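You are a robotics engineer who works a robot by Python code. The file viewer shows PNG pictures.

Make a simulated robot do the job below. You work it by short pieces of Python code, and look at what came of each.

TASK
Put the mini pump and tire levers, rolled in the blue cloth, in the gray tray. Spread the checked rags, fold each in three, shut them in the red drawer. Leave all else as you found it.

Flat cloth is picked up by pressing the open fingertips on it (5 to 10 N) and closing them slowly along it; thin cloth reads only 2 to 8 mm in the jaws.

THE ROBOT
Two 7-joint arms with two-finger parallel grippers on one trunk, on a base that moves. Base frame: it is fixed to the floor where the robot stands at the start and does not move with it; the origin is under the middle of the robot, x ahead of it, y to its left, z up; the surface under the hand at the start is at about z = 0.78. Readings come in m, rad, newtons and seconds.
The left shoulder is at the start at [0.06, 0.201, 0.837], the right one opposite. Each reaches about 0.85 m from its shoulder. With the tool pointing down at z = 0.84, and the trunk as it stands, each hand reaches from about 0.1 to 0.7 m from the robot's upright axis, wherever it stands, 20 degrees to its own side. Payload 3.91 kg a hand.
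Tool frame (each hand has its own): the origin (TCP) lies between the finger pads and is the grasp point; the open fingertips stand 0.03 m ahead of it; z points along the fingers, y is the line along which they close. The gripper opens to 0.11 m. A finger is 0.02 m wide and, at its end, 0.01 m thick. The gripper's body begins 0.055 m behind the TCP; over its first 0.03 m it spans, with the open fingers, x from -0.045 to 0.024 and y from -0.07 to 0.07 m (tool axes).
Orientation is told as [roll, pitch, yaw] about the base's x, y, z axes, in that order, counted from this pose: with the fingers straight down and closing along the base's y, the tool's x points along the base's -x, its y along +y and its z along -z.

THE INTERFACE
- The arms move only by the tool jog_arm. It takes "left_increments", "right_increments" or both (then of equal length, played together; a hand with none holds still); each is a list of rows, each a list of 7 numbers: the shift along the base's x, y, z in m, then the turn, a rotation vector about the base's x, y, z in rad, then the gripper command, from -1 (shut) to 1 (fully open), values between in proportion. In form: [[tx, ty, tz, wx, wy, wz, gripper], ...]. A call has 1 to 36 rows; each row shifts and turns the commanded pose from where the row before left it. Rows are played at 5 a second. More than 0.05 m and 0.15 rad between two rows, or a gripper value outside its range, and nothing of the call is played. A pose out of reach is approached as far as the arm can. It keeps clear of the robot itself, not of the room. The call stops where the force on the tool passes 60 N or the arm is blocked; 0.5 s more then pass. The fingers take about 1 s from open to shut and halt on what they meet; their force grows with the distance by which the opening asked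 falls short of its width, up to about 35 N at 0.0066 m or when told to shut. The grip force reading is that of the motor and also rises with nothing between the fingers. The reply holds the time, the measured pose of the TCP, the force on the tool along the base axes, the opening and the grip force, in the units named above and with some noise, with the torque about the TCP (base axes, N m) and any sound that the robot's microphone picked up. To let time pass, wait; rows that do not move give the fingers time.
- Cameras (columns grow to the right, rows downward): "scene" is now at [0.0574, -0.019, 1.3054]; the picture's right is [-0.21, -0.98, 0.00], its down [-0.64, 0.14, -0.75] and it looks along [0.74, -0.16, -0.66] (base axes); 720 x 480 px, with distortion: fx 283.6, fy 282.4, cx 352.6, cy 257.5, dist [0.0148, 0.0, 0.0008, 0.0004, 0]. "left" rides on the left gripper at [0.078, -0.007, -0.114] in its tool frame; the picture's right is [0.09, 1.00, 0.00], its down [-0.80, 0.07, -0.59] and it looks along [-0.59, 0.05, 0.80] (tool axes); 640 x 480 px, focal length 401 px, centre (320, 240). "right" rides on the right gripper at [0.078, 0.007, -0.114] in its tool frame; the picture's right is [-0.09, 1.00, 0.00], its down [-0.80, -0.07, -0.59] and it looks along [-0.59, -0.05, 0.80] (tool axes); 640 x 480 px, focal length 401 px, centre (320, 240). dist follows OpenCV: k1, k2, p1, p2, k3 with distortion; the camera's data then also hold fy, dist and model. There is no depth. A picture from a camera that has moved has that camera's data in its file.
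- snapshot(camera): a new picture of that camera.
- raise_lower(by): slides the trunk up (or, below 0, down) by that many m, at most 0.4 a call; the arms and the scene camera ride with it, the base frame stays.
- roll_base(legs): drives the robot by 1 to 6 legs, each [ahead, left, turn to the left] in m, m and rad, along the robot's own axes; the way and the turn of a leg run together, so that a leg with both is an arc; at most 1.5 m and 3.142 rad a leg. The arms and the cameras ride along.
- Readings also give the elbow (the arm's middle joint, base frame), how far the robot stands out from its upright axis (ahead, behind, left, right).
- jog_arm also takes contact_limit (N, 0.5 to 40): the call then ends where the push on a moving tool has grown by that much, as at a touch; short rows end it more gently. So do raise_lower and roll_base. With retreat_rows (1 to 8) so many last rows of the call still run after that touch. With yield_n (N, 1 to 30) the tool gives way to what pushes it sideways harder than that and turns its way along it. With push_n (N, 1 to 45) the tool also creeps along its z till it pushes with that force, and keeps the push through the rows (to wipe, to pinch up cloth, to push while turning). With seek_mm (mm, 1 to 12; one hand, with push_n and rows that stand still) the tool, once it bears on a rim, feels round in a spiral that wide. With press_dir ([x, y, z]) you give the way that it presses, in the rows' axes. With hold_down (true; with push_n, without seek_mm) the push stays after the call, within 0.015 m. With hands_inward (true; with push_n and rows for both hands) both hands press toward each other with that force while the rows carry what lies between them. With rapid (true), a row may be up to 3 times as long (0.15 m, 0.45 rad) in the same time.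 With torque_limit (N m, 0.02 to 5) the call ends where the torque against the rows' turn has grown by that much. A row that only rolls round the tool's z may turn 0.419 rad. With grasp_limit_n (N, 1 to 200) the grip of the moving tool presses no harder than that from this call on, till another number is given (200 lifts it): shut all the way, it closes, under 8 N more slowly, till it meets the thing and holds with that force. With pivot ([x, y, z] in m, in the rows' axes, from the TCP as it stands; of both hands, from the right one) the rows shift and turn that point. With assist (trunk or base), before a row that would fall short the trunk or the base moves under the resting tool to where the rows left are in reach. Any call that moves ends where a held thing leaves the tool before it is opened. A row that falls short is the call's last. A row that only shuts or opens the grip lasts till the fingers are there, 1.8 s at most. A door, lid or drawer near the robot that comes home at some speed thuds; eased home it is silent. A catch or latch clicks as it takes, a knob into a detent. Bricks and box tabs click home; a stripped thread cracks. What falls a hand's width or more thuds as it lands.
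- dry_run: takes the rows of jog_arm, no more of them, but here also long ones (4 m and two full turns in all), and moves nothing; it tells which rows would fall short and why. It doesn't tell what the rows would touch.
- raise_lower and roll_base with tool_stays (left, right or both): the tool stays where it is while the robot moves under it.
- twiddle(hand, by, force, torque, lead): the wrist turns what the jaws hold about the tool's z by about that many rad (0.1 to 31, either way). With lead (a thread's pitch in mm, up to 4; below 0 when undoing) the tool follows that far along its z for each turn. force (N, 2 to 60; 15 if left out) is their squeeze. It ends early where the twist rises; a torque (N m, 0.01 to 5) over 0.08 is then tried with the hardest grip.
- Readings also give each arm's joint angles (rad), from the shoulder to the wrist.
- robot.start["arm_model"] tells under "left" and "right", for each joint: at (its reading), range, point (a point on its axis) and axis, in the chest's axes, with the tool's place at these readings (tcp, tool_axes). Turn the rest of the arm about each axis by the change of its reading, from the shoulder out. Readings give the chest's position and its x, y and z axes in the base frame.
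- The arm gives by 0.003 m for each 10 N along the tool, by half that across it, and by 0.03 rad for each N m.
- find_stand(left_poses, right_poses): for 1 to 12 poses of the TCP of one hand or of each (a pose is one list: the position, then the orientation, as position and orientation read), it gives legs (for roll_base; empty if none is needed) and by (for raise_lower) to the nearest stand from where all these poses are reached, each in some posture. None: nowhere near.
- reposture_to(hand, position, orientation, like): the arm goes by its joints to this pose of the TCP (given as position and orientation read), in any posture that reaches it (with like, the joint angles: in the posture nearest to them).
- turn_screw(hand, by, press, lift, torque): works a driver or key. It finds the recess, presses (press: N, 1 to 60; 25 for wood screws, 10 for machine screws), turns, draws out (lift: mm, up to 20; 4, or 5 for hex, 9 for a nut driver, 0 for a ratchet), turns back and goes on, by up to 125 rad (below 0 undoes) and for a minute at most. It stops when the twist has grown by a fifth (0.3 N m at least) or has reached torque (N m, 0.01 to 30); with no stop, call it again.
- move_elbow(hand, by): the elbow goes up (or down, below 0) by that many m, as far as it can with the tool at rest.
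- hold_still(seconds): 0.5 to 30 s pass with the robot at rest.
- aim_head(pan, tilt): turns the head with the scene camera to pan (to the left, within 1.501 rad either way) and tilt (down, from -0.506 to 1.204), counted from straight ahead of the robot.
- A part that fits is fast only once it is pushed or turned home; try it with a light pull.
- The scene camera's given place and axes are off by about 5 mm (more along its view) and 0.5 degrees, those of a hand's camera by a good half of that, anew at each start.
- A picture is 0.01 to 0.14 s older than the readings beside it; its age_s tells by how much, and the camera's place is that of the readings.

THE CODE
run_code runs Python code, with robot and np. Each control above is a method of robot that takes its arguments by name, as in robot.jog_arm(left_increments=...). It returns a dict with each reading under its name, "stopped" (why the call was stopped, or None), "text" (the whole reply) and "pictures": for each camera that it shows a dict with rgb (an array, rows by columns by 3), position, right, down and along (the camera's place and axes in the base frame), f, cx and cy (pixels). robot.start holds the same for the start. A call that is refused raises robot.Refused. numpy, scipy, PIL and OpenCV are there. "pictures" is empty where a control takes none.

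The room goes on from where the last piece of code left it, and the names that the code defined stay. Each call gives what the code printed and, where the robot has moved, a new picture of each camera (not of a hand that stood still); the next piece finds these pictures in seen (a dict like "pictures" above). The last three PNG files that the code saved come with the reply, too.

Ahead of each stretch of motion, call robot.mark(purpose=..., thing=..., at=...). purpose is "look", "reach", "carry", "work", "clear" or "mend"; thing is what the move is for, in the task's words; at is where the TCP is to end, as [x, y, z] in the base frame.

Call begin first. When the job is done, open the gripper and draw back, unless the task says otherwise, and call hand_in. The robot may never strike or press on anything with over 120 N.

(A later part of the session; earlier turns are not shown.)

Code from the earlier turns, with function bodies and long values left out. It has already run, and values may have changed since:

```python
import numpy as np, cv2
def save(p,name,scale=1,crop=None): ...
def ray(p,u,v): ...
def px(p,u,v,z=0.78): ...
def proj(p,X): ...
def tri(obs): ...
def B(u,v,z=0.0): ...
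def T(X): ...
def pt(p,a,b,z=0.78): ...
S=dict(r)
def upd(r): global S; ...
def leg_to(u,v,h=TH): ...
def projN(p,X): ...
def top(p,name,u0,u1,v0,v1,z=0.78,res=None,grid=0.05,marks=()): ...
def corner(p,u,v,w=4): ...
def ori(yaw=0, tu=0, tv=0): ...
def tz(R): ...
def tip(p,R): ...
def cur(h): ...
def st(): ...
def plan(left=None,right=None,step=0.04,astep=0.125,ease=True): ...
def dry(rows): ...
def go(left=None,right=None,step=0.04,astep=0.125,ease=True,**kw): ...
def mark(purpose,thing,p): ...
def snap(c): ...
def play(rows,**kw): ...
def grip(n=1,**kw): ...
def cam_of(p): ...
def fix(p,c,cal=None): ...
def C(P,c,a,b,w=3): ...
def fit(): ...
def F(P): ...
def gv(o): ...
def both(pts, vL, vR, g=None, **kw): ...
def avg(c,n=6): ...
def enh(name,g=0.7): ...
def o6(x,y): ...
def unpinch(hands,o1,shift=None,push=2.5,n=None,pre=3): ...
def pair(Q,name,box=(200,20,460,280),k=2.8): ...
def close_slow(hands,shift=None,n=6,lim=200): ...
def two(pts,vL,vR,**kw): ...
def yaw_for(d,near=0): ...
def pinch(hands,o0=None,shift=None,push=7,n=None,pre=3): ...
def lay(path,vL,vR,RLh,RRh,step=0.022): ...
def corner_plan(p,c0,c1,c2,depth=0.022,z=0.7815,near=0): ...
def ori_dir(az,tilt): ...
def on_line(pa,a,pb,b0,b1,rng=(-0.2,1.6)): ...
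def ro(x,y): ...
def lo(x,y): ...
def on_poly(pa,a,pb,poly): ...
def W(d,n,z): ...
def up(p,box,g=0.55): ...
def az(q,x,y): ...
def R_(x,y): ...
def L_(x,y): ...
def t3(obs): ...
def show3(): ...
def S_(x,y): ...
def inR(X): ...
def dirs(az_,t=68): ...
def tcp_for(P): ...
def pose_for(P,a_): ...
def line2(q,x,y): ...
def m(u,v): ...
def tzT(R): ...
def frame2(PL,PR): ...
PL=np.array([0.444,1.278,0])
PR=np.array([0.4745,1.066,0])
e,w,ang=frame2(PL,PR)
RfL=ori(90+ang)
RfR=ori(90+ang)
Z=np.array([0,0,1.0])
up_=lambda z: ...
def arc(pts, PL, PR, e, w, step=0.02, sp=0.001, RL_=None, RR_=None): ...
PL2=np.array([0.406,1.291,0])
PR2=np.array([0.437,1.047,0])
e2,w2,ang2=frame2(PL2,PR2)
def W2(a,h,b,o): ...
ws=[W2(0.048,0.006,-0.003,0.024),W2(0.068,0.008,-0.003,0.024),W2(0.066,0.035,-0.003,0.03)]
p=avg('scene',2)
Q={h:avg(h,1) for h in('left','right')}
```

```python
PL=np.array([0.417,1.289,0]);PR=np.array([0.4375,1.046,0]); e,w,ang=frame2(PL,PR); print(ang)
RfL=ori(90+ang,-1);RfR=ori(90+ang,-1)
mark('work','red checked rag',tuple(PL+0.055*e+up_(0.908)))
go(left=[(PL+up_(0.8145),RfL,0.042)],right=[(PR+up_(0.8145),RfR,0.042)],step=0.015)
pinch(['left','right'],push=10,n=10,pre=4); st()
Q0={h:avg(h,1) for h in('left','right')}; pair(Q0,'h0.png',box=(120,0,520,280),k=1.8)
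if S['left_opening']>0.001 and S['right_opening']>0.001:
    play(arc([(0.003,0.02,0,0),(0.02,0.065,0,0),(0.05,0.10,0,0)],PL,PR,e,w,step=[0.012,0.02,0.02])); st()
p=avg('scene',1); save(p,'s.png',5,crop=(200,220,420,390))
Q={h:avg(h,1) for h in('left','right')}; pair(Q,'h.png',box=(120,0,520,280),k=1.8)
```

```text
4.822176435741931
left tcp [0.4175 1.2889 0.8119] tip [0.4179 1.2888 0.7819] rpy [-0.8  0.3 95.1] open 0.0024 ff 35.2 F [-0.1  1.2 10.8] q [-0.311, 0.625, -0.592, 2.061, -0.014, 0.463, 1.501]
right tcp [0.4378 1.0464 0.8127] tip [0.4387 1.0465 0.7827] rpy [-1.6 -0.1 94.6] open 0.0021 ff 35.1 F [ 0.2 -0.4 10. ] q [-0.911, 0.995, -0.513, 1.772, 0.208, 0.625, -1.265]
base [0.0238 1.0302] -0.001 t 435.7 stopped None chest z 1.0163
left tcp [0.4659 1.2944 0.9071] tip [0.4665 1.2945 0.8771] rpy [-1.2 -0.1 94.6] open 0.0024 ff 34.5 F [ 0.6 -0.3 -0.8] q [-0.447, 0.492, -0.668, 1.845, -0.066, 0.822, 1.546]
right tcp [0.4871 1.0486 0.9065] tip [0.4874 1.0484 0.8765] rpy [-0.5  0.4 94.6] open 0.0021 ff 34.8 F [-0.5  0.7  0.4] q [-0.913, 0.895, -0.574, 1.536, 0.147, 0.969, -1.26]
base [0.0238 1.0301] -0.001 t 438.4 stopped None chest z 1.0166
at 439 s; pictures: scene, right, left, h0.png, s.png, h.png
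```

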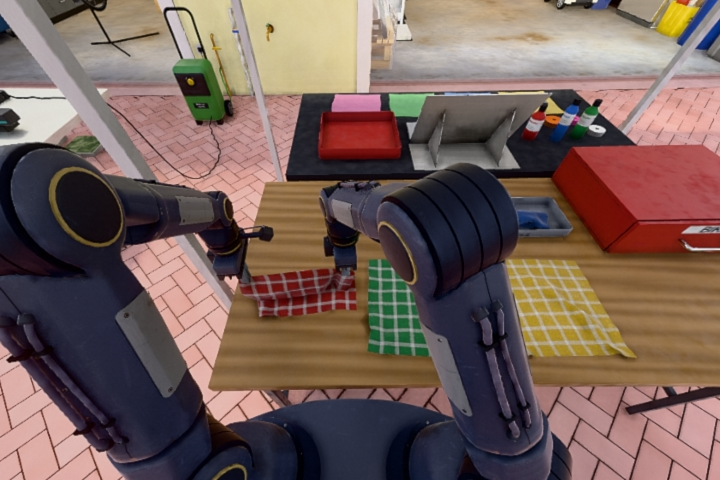

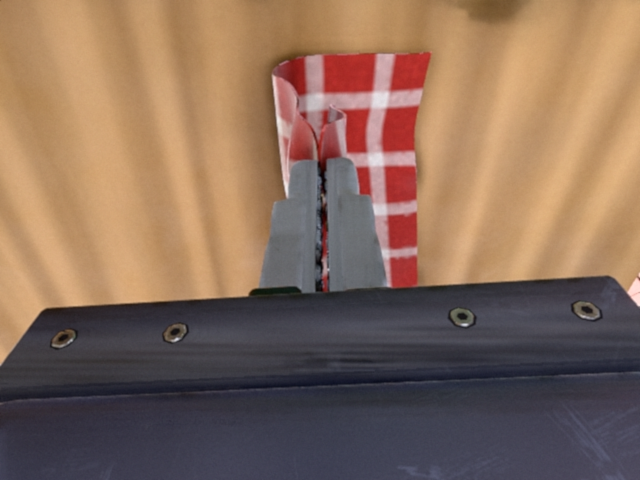

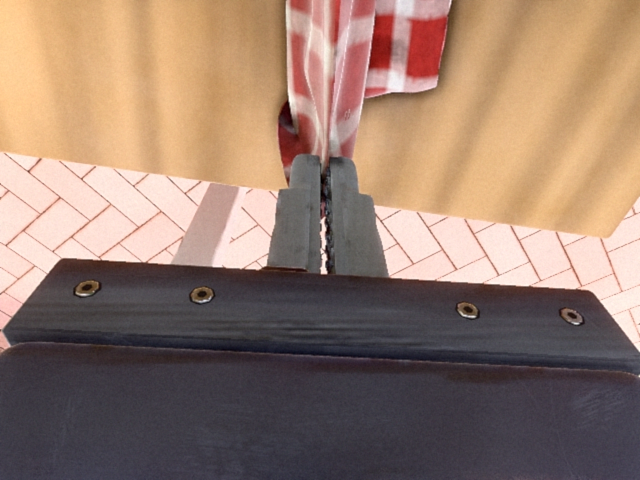

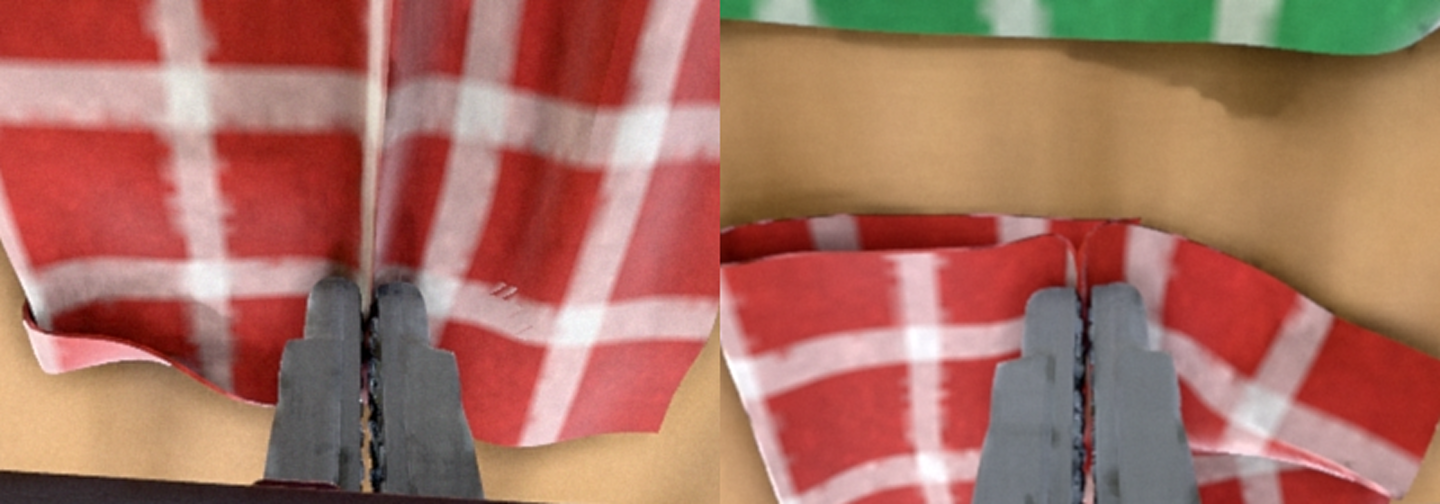

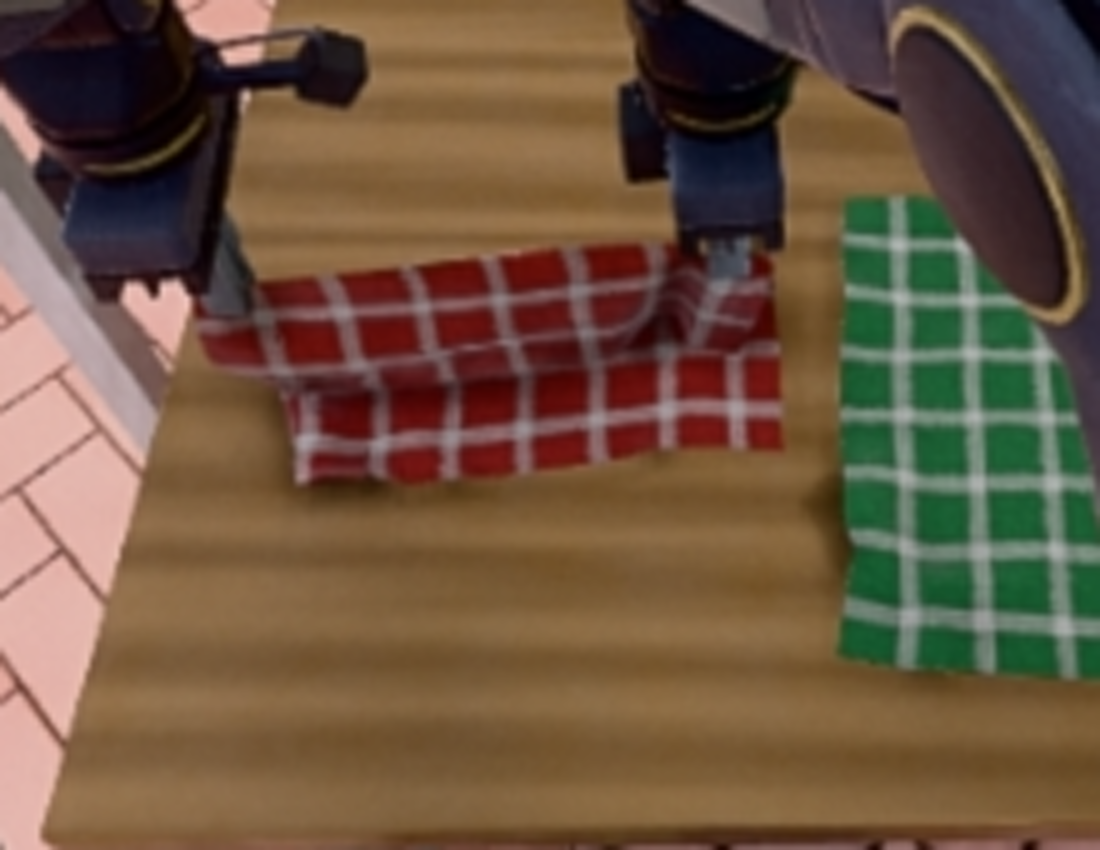

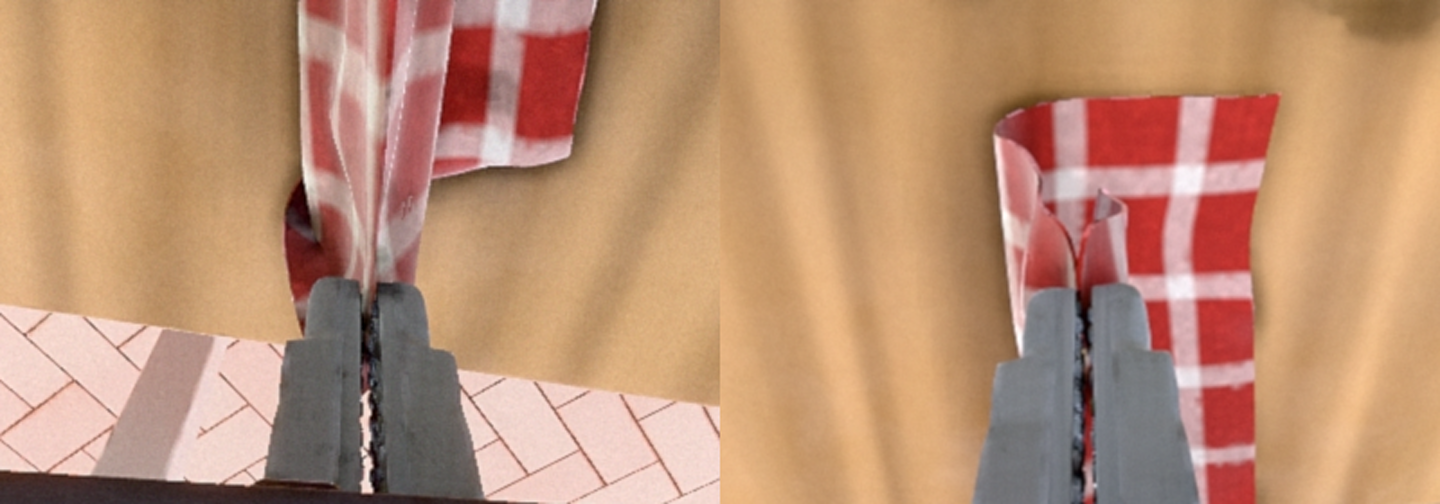

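```python
mark('mend','red checked rag',tuple(PL+up_(1.015)))
RfL=ori(90+ang,0,-7);RfR=ori(90+ang,0,7)
def tipW(P,a,h,b,R,o): return (tip(P+a*e+b*w+up_(0.7808+h),R),R,o)
def arc2(pts,step=0.02,sp=0.001): return plan([tipW(PL,a,h,b+sp,RfL,o) for a,h,b,o in pts],[tipW(PR,a,h,b-sp,RfR,o) for a,h,b,o in pts],step=step)
rows=arc2([(0.03,0.16,0,0),(0.0,0.205,0,0)],sp=0.003); print(dry(rows)['text'][:200])
play(rows); upd(robot.hold_still(seconds=0.5)); st()
p=avg('scene',1); save(p,'s.png',5,crop=(190,200,410,370))
Q={h:avg(h,1) for h in('left','right')}; pair(Q,'h.png',box=(170,0,470,230),k=2.4)
```

```text
every row is in reach
left tcp [0.4173 1.288  1.0157] tip [0.4172 1.2916 0.9859] rpy [-0.4 -6.8 95. ] open 0.0024 ff 34.9 F [ 0.6 -1.3 -0.6] q [-0.805, 0.209, -0.789, 1.852, -0.347, 1.178, 1.827]
right tcp [0.4384 1.0462 1.0154] tip [0.4385 1.0427 0.9856] rpy [ 0.5  6.7 95.1] open 0.0021 ff 34.6 F [-0.6  1.7  0.4] q [-1.129, 0.721, -0.668, 1.506, 0.024, 1.283, -1.134]
base [0.0238 1.0301] -0.001 t 441.9 stopped None chest z 1.0168
at 443 s; pictures: scene, right, left, s.png, h.png
```

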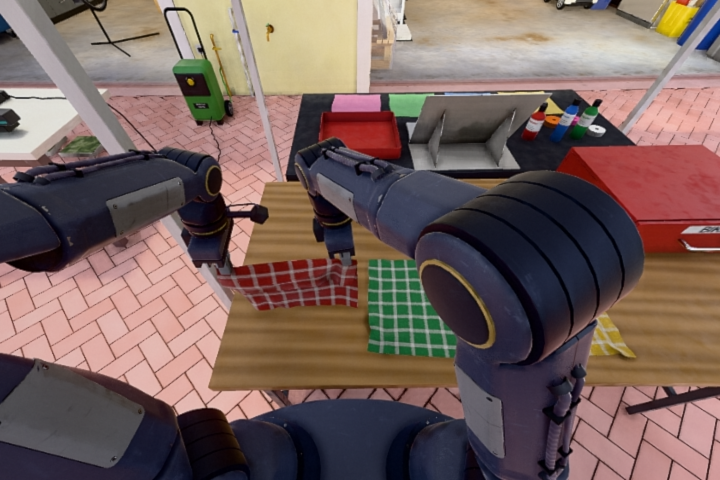

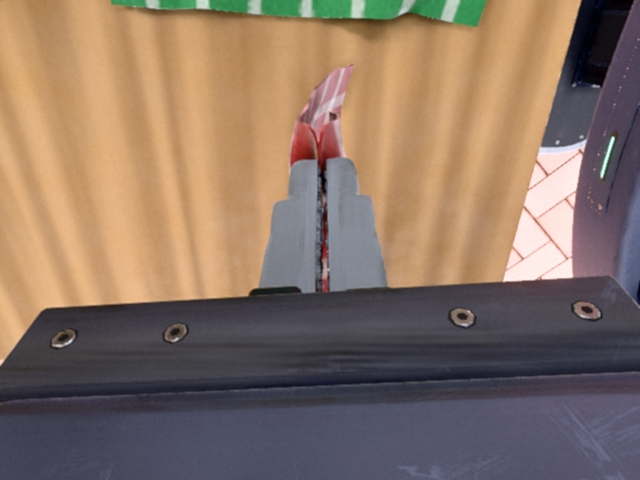

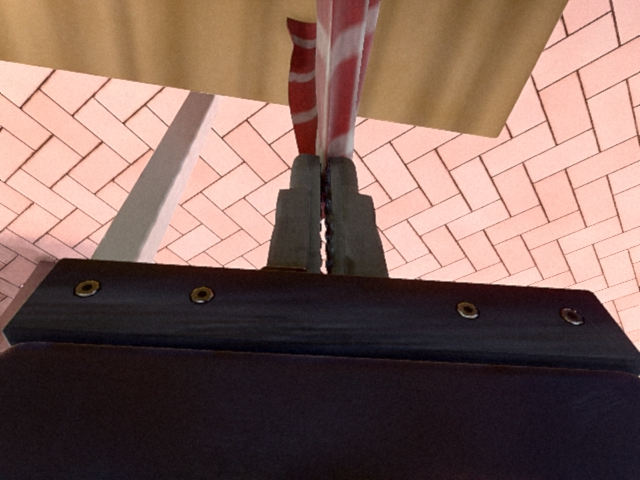

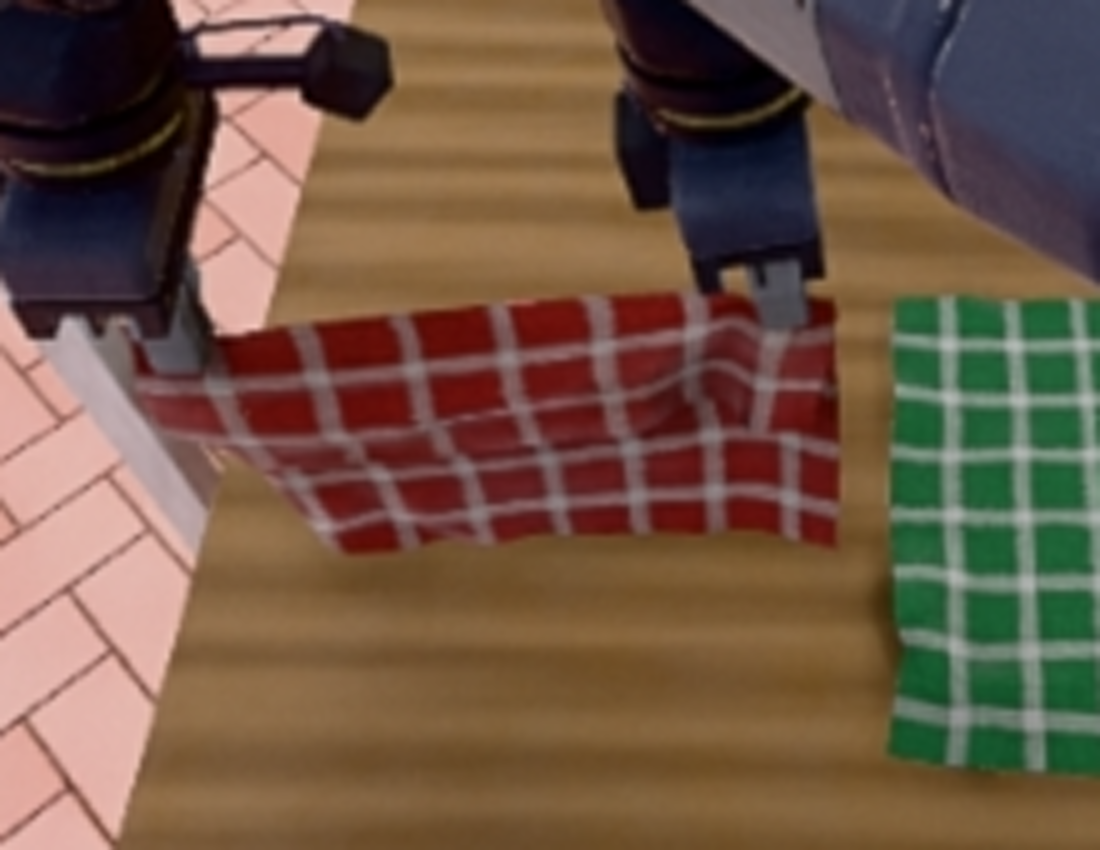

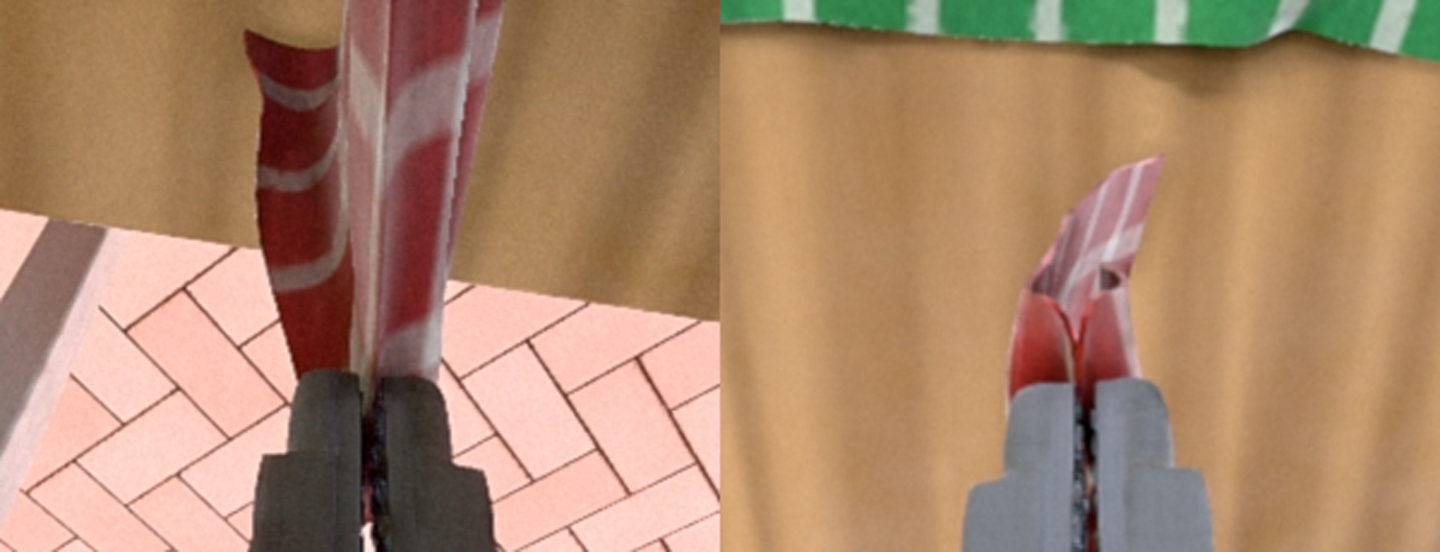

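```python
def arc3(pts,step=0.02,sp=0.003):
    # a, h, b, opening, roll (deg, left end lower), lean inward (deg)
    L=[];R=[];C=(PL+PR)/2;hw=np.linalg.norm(PL-PR)/2+sp
    for a,h,b,o,ro,ln in pts:
        c_=C+a*e+b*w+up_(0.7808+h); dv=hw*(np.cos(np.radians(ro))*w-np.sin(np.radians(ro))*Z)
        Rl=ori(90+ang,0,ro-ln);Rr=ori(90+ang,0,ro+ln)
        L.append((tip(c_+dv,Rl),Rl,o));R.append((tip(c_-dv,Rr),Rr,o))
    return plan(L,R,step=step)
rows=arc3([(-0.005,0.198,0.045,0,5,7),(-0.003,0.182,0.035,0,5,7),(0.012,0.170,-0.012,0,5,7)],step=[0.02,0.012,0.012]); print(dry(rows)['text'][:200])
play(rows); st()
p=avg('scene',1); save(p,'s.png',5,crop=(190,200,410,370))
Q={h:avg(h,1) for h in('left','right')}; pair(Q,'h.png',box=(170,0,470,230),k=2.4)
```

```text
every row is in reach
left tcp [0.4299 1.2799 0.9694] tip [0.4299 1.2809 0.9394] rpy [-0.1 -2.  94.8] open 0.0024 ff 35.2 F [ 0.4 -1.5 -0.4] q [-0.684, 0.312, -0.77, 1.887, -0.201, 1.014, 1.707]
right tcp [0.4508 1.039  0.9912] tip [0.4507 1.0327 0.9619] rpy [ 1.3 11.9 95.2] open 0.0021 ff 35.6 F [-0.8  2.   0.2] q [-1.103, 0.803, -0.672, 1.482, -0.012, 1.283, -1.131]
base [0.0238 1.0301] -0.001 t 446.3 stopped None chest z 1.0159
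at 446 s; pictures: scene, right, left, s.png, h.png
```

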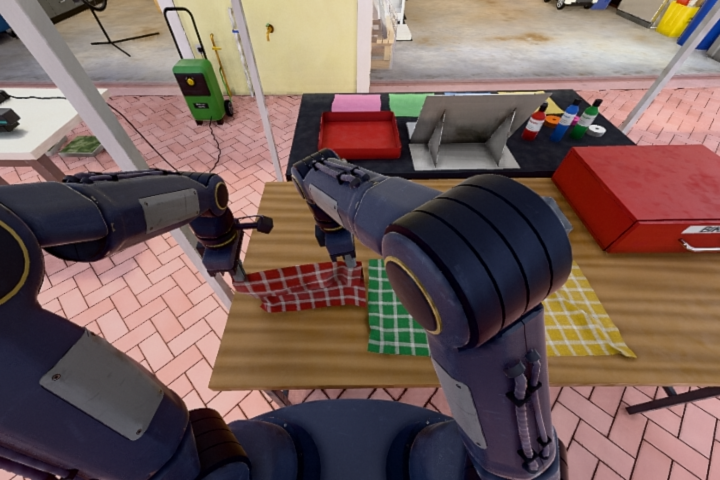

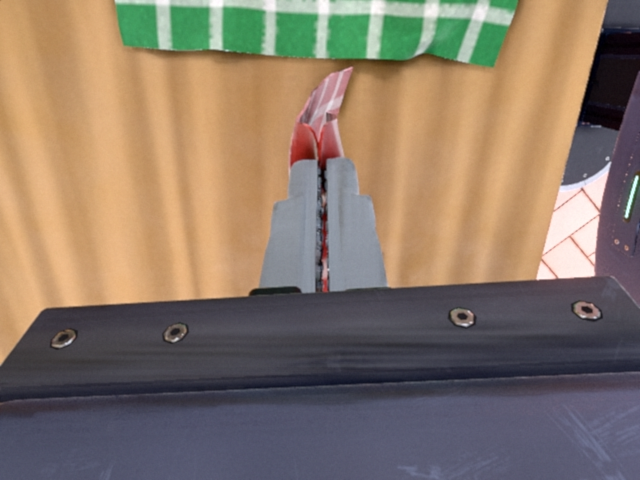

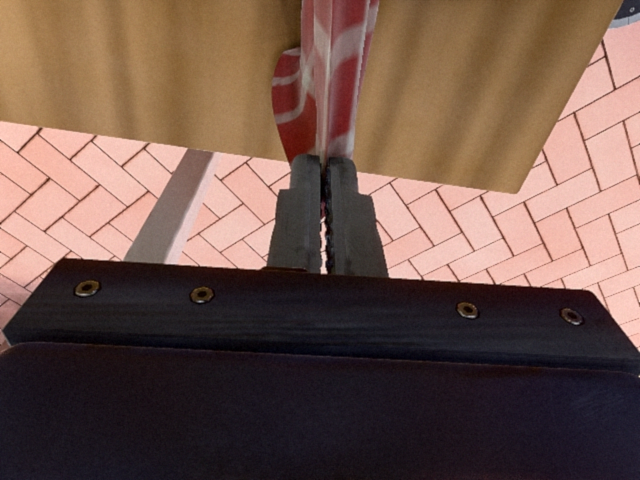

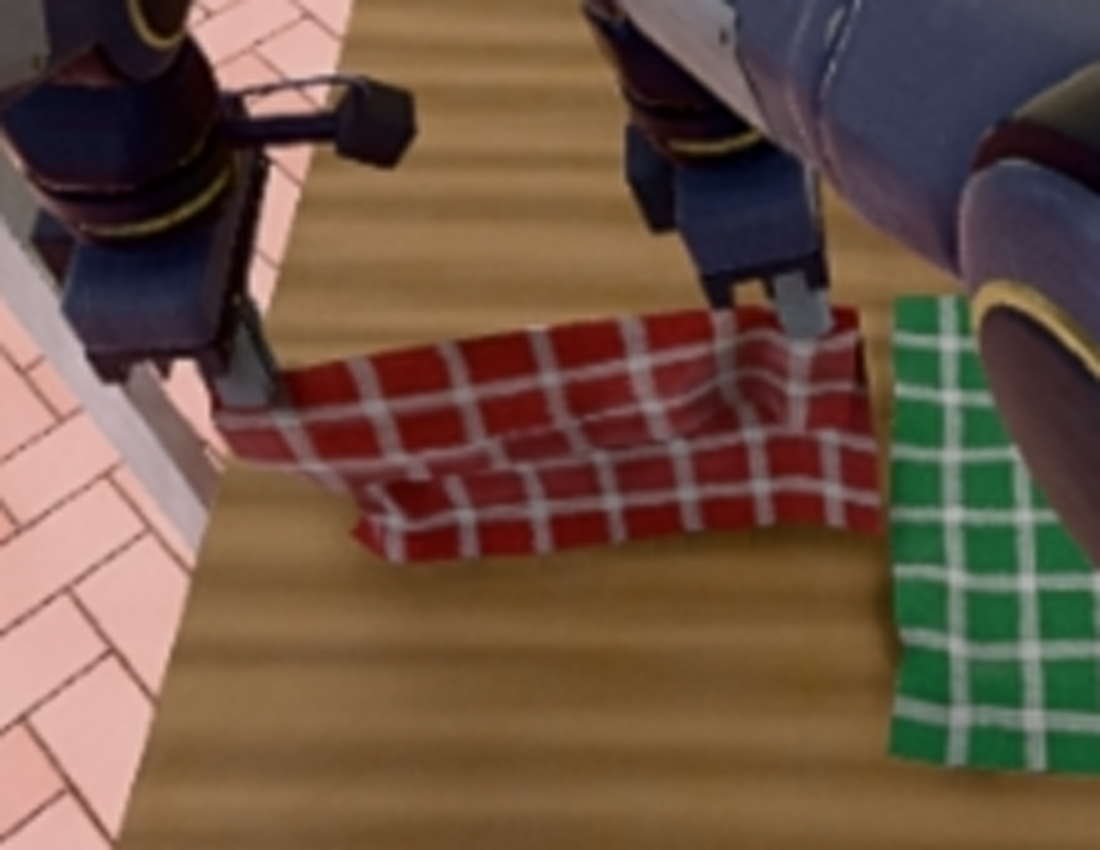

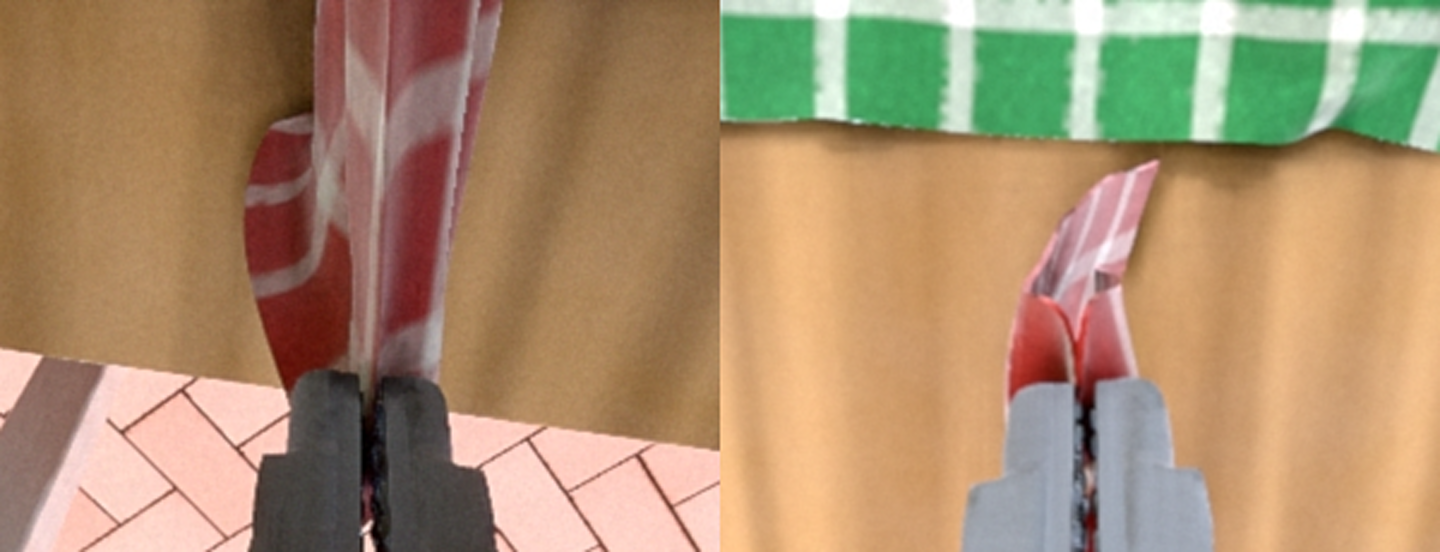

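```python
mark('work','red checked rag',tuple(PL+0.105*e+up_(0.903)))
rows=arc3([(0.04,0.15,-0.014,0,2.5,6),(0.085,0.112,-0.012,0,0,5),(0.103,0.094,-0.010,0,0,4)],step=0.015,sp=0.002); print(dry(rows)['text'][:200])
play(rows); st()
p=avg('scene',2); save(p,'s.png',5,crop=(190,200,410,370))
Q={h:avg(h,1) for h in('left','right')}; pair(Q,'h.png',box=(200,0,500,230),k=2.4)
```

```text
every row is in reach
left tcp [0.5198 1.2872 0.9053] tip [0.52   1.2893 0.8754] rpy [-0.7 -3.9 94.7] open 0.0024 ff 35.0 F [ 0.5 -0.6 -0.2] q [-0.44, 0.651, -0.66, 1.635, -0.044, 0.908, 1.58]
right tcp [0.5409 1.0448 0.9051] tip [0.541  1.0427 0.8752] rpy [ 0.2  4.1 94.5] open 0.0021 ff 35.0 F [-0.4  0.6  0.7] q [-0.822, 1.018, -0.576, 1.29, 0.113, 1.108, -1.269]
base [0.0238 1.0301] -0.001 t 448.9 stopped None chest z 1.0166
at 449 s; pictures: scene, right, left, s.png, h.png
```

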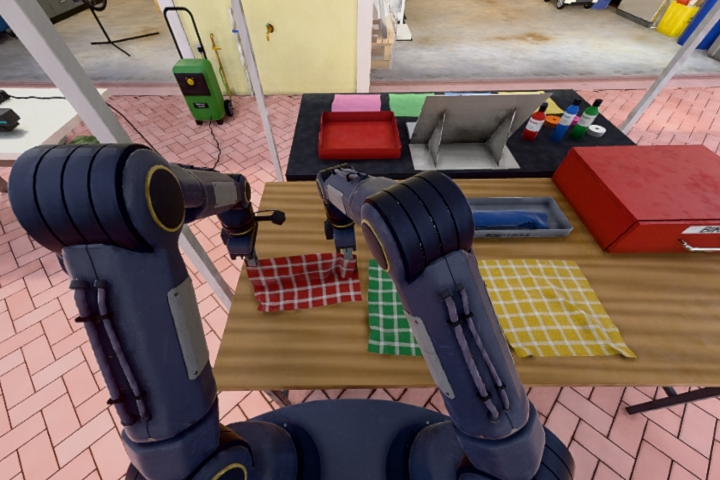

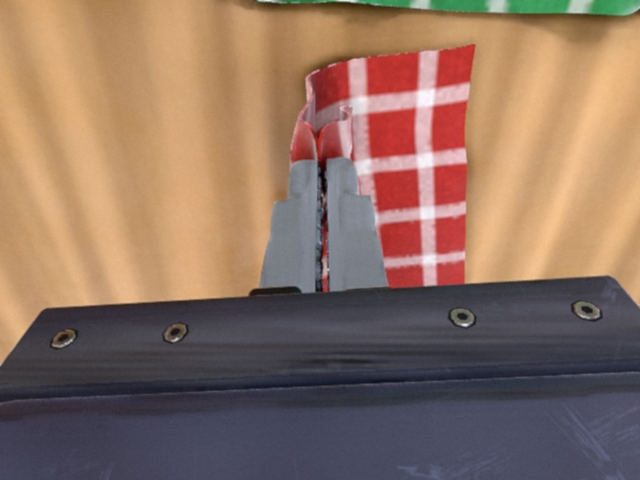

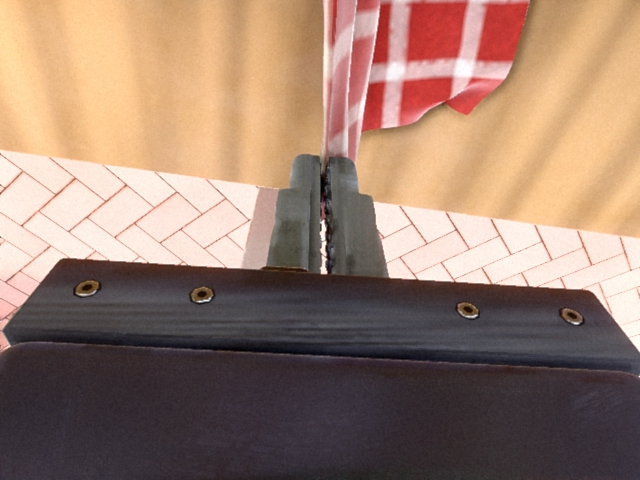

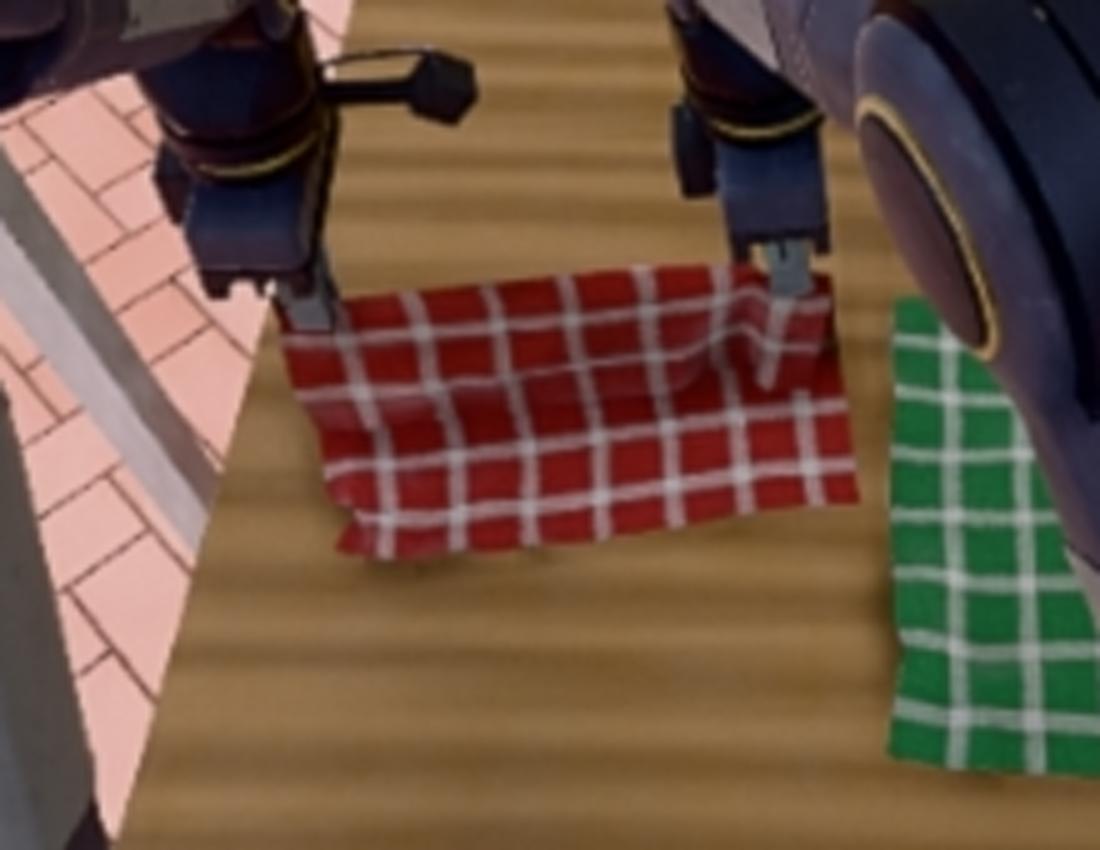

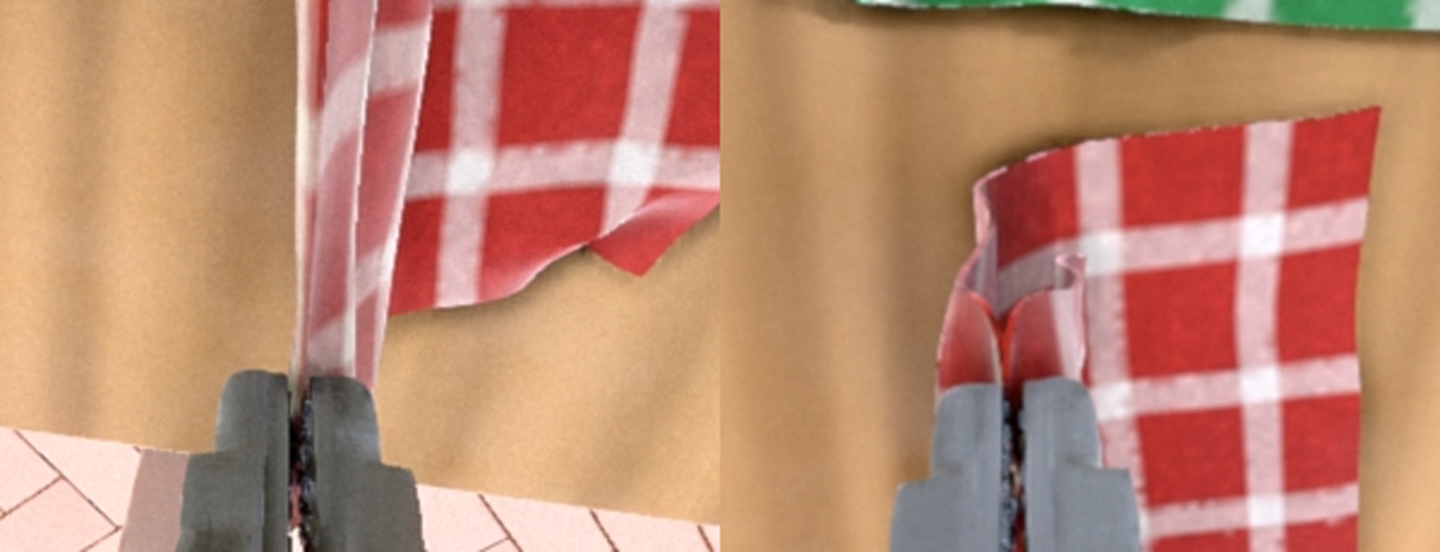

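```python
C=(PL+PR)/2
def ab(X): return np.round([(X-C)@e,(X-C)@w],4)
for h,xy in [('right',(475,44)),('right',(467,147)),('right',(465,250)),('left',(528,5)),('left',(512,65)),('left',(467,114)),('left',(370,130))]:
    print(h,xy,ab(pt(Q[h],*xy,0.782)*np.array([1,1,0])))
for xy in [(190+858/5,200+502/5),(190+680/5,200+527/5),(190+530/5,200+547/5),(190+385/5,200+560/5)]: print(ab(pt(p,xy[0]-0.5,xy[1]-0.5,0.782)*np.array([1,1,0])))
```

```text
right (475, 44) [ 0.015  -0.1651]
right (467, 147) [ 0.0134 -0.1069]
right (465, 250) [ 0.0069 -0.0289]
left (528, 5) [0.0023 0.059 ]
left (512, 65) [-0.0011  0.088 ]
left (467, 114) [0.0146 0.1178]
left (370, 130) [0.0709 0.1334]
[ 0.0178 -0.1617]
[ 0.011 -0.064]
[0.0062 0.0165]
[0.0054 0.0931]
at 449 s; pictures: none, as the robot has not moved
```

```python
mark('work','red checked rag',tuple(PL+0.024*e+up_(0.82)))
rows=arc3([(0.110,0.084,-0.022,0,-2,4),(0.080,0.068,-0.015,0,-1,3),(0.047,0.038,-0.012,0,0,1.5),(0.026,0.010,-0.012,0,0,0)],step=0.013,sp=0.001)
play(rows); st()
p=avg('scene',2); top(p,'t.png',0.32,0.62,0.95,1.40)
Q={h:avg(h,1) for h in('left','right')}; pair(Q,'h.png',box=(30,0,430,280),k=1.8)
```

```text
left tcp [0.4438 1.2799 0.8204] tip [0.4437 1.2799 0.7904] rpy [ 0.2 -0.1 95.1] open 0.0024 ff 34.7 F [ 0.5 -0.1 -0.1] q [-0.353, 0.661, -0.602, 1.96, 0.012, 0.562, 1.518]
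right tcp [0.4641 1.0348 0.8206] tip [0.464  1.0347 0.7906] rpy [ 0.1  0.3 94.8] open 0.0021 ff 34.9 F [-0.3  0.3  1.2] q [-0.848, 0.995, -0.517, 1.684, 0.18, 0.719, -1.297]
base [0.0238 1.0301] -0.001 t 452.0 stopped None chest z 1.0155
at 452 s; pictures: scene, right, left, t.png, h.png
```

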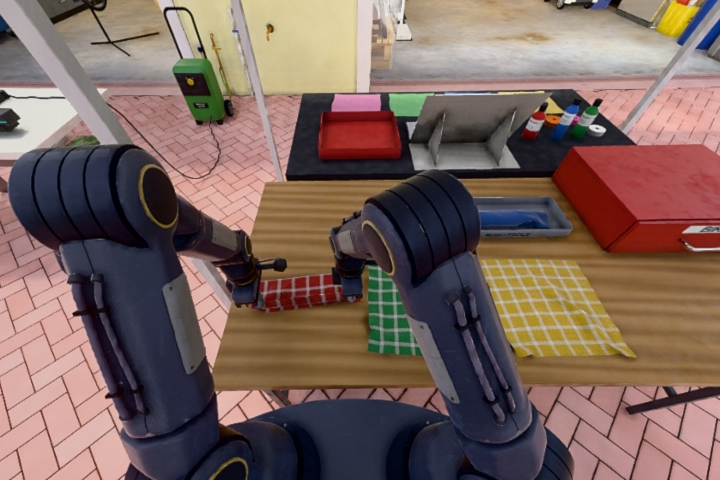

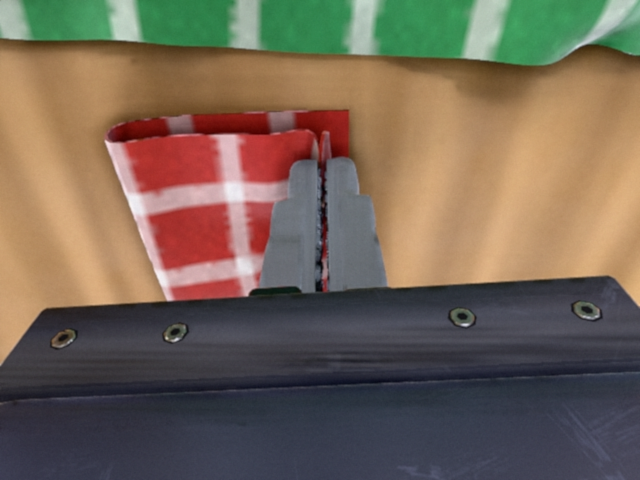

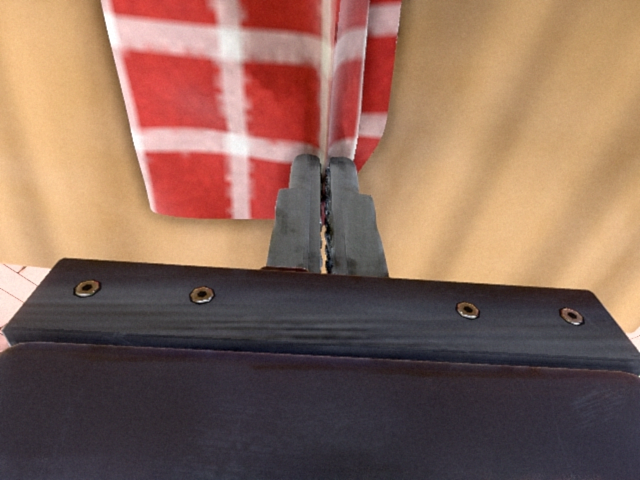

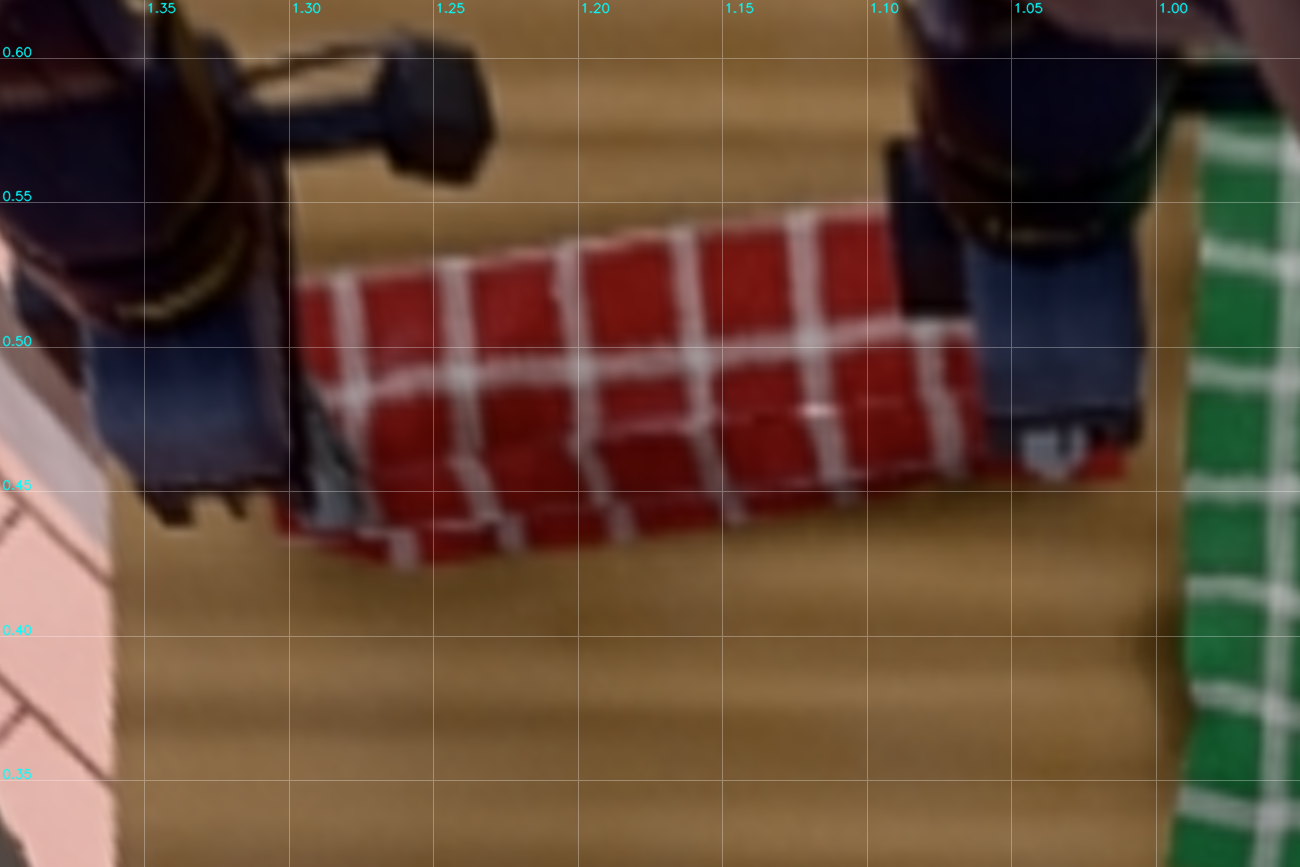

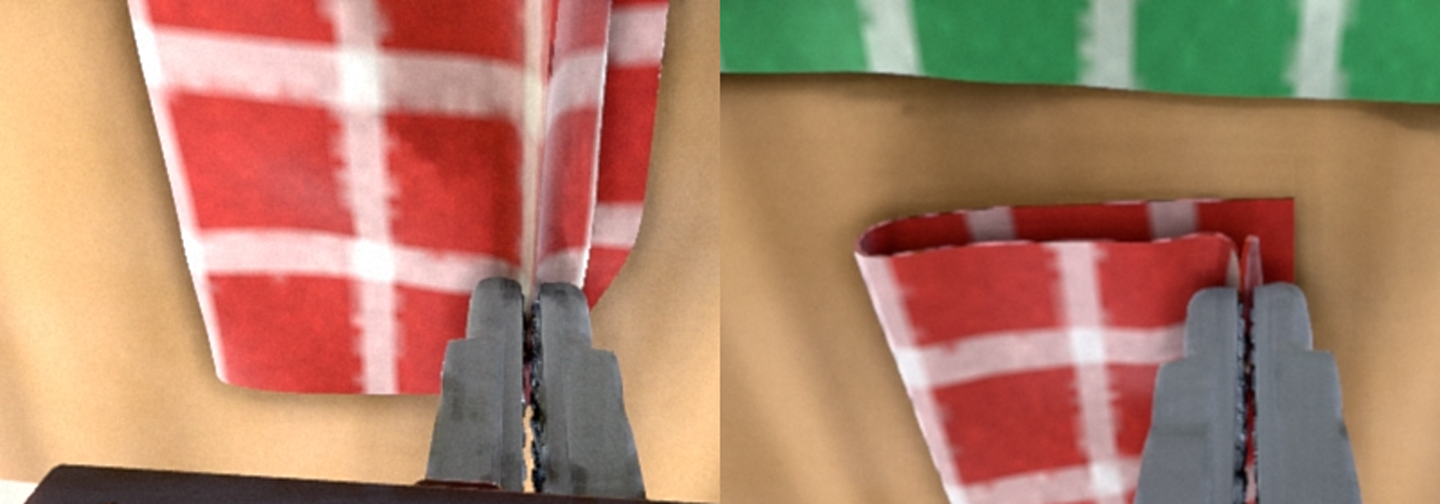

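```python
mark('clear','red checked rag',tuple(PL+0.05*e+up_(0.88)))
rows=arc3([(0.018,0.008,-0.012,0.024,0,0),(-0.002,0.010,-0.012,0.024,0,0),(0.0,0.04,-0.012,0.03,0,0),(0.05,0.07,-0.012,0.042,0,0)],step=[0.008,0.01,0.015,0.025])
play(rows); st()
p=avg('scene',3); top(p,'t.png',0.32,0.62,0.95,1.40)
Q={h:avg(h,1) for h in('left','right')}; pair(Q,'h.png',box=(120,0,520,280),k=1.8)
```

```text
left tcp [0.4675 1.2849 0.8813] tip [0.4676 1.2847 0.8513] rpy [-0.1  0.2 94.5] open 0.0403 ff 0.1 F [ 0.1  0.2 -0.5] q [-0.426, 0.564, -0.653, 1.848, -0.017, 0.773, 1.527]
right tcp [0.4889 1.0353 0.8807] tip [0.4889 1.0354 0.8507] rpy [ 0.  -0.3 94.8] open 0.043 ff 0.1 F [-0.2  0.1  0.4] q [-0.866, 0.918, -0.564, 1.571, 0.166, 0.904, -1.309]
base [0.0238 1.0301] -0.001 t 454.4 stopped None chest z 1.016
at 454 s; pictures: scene, right, left, t.png, h.png
```

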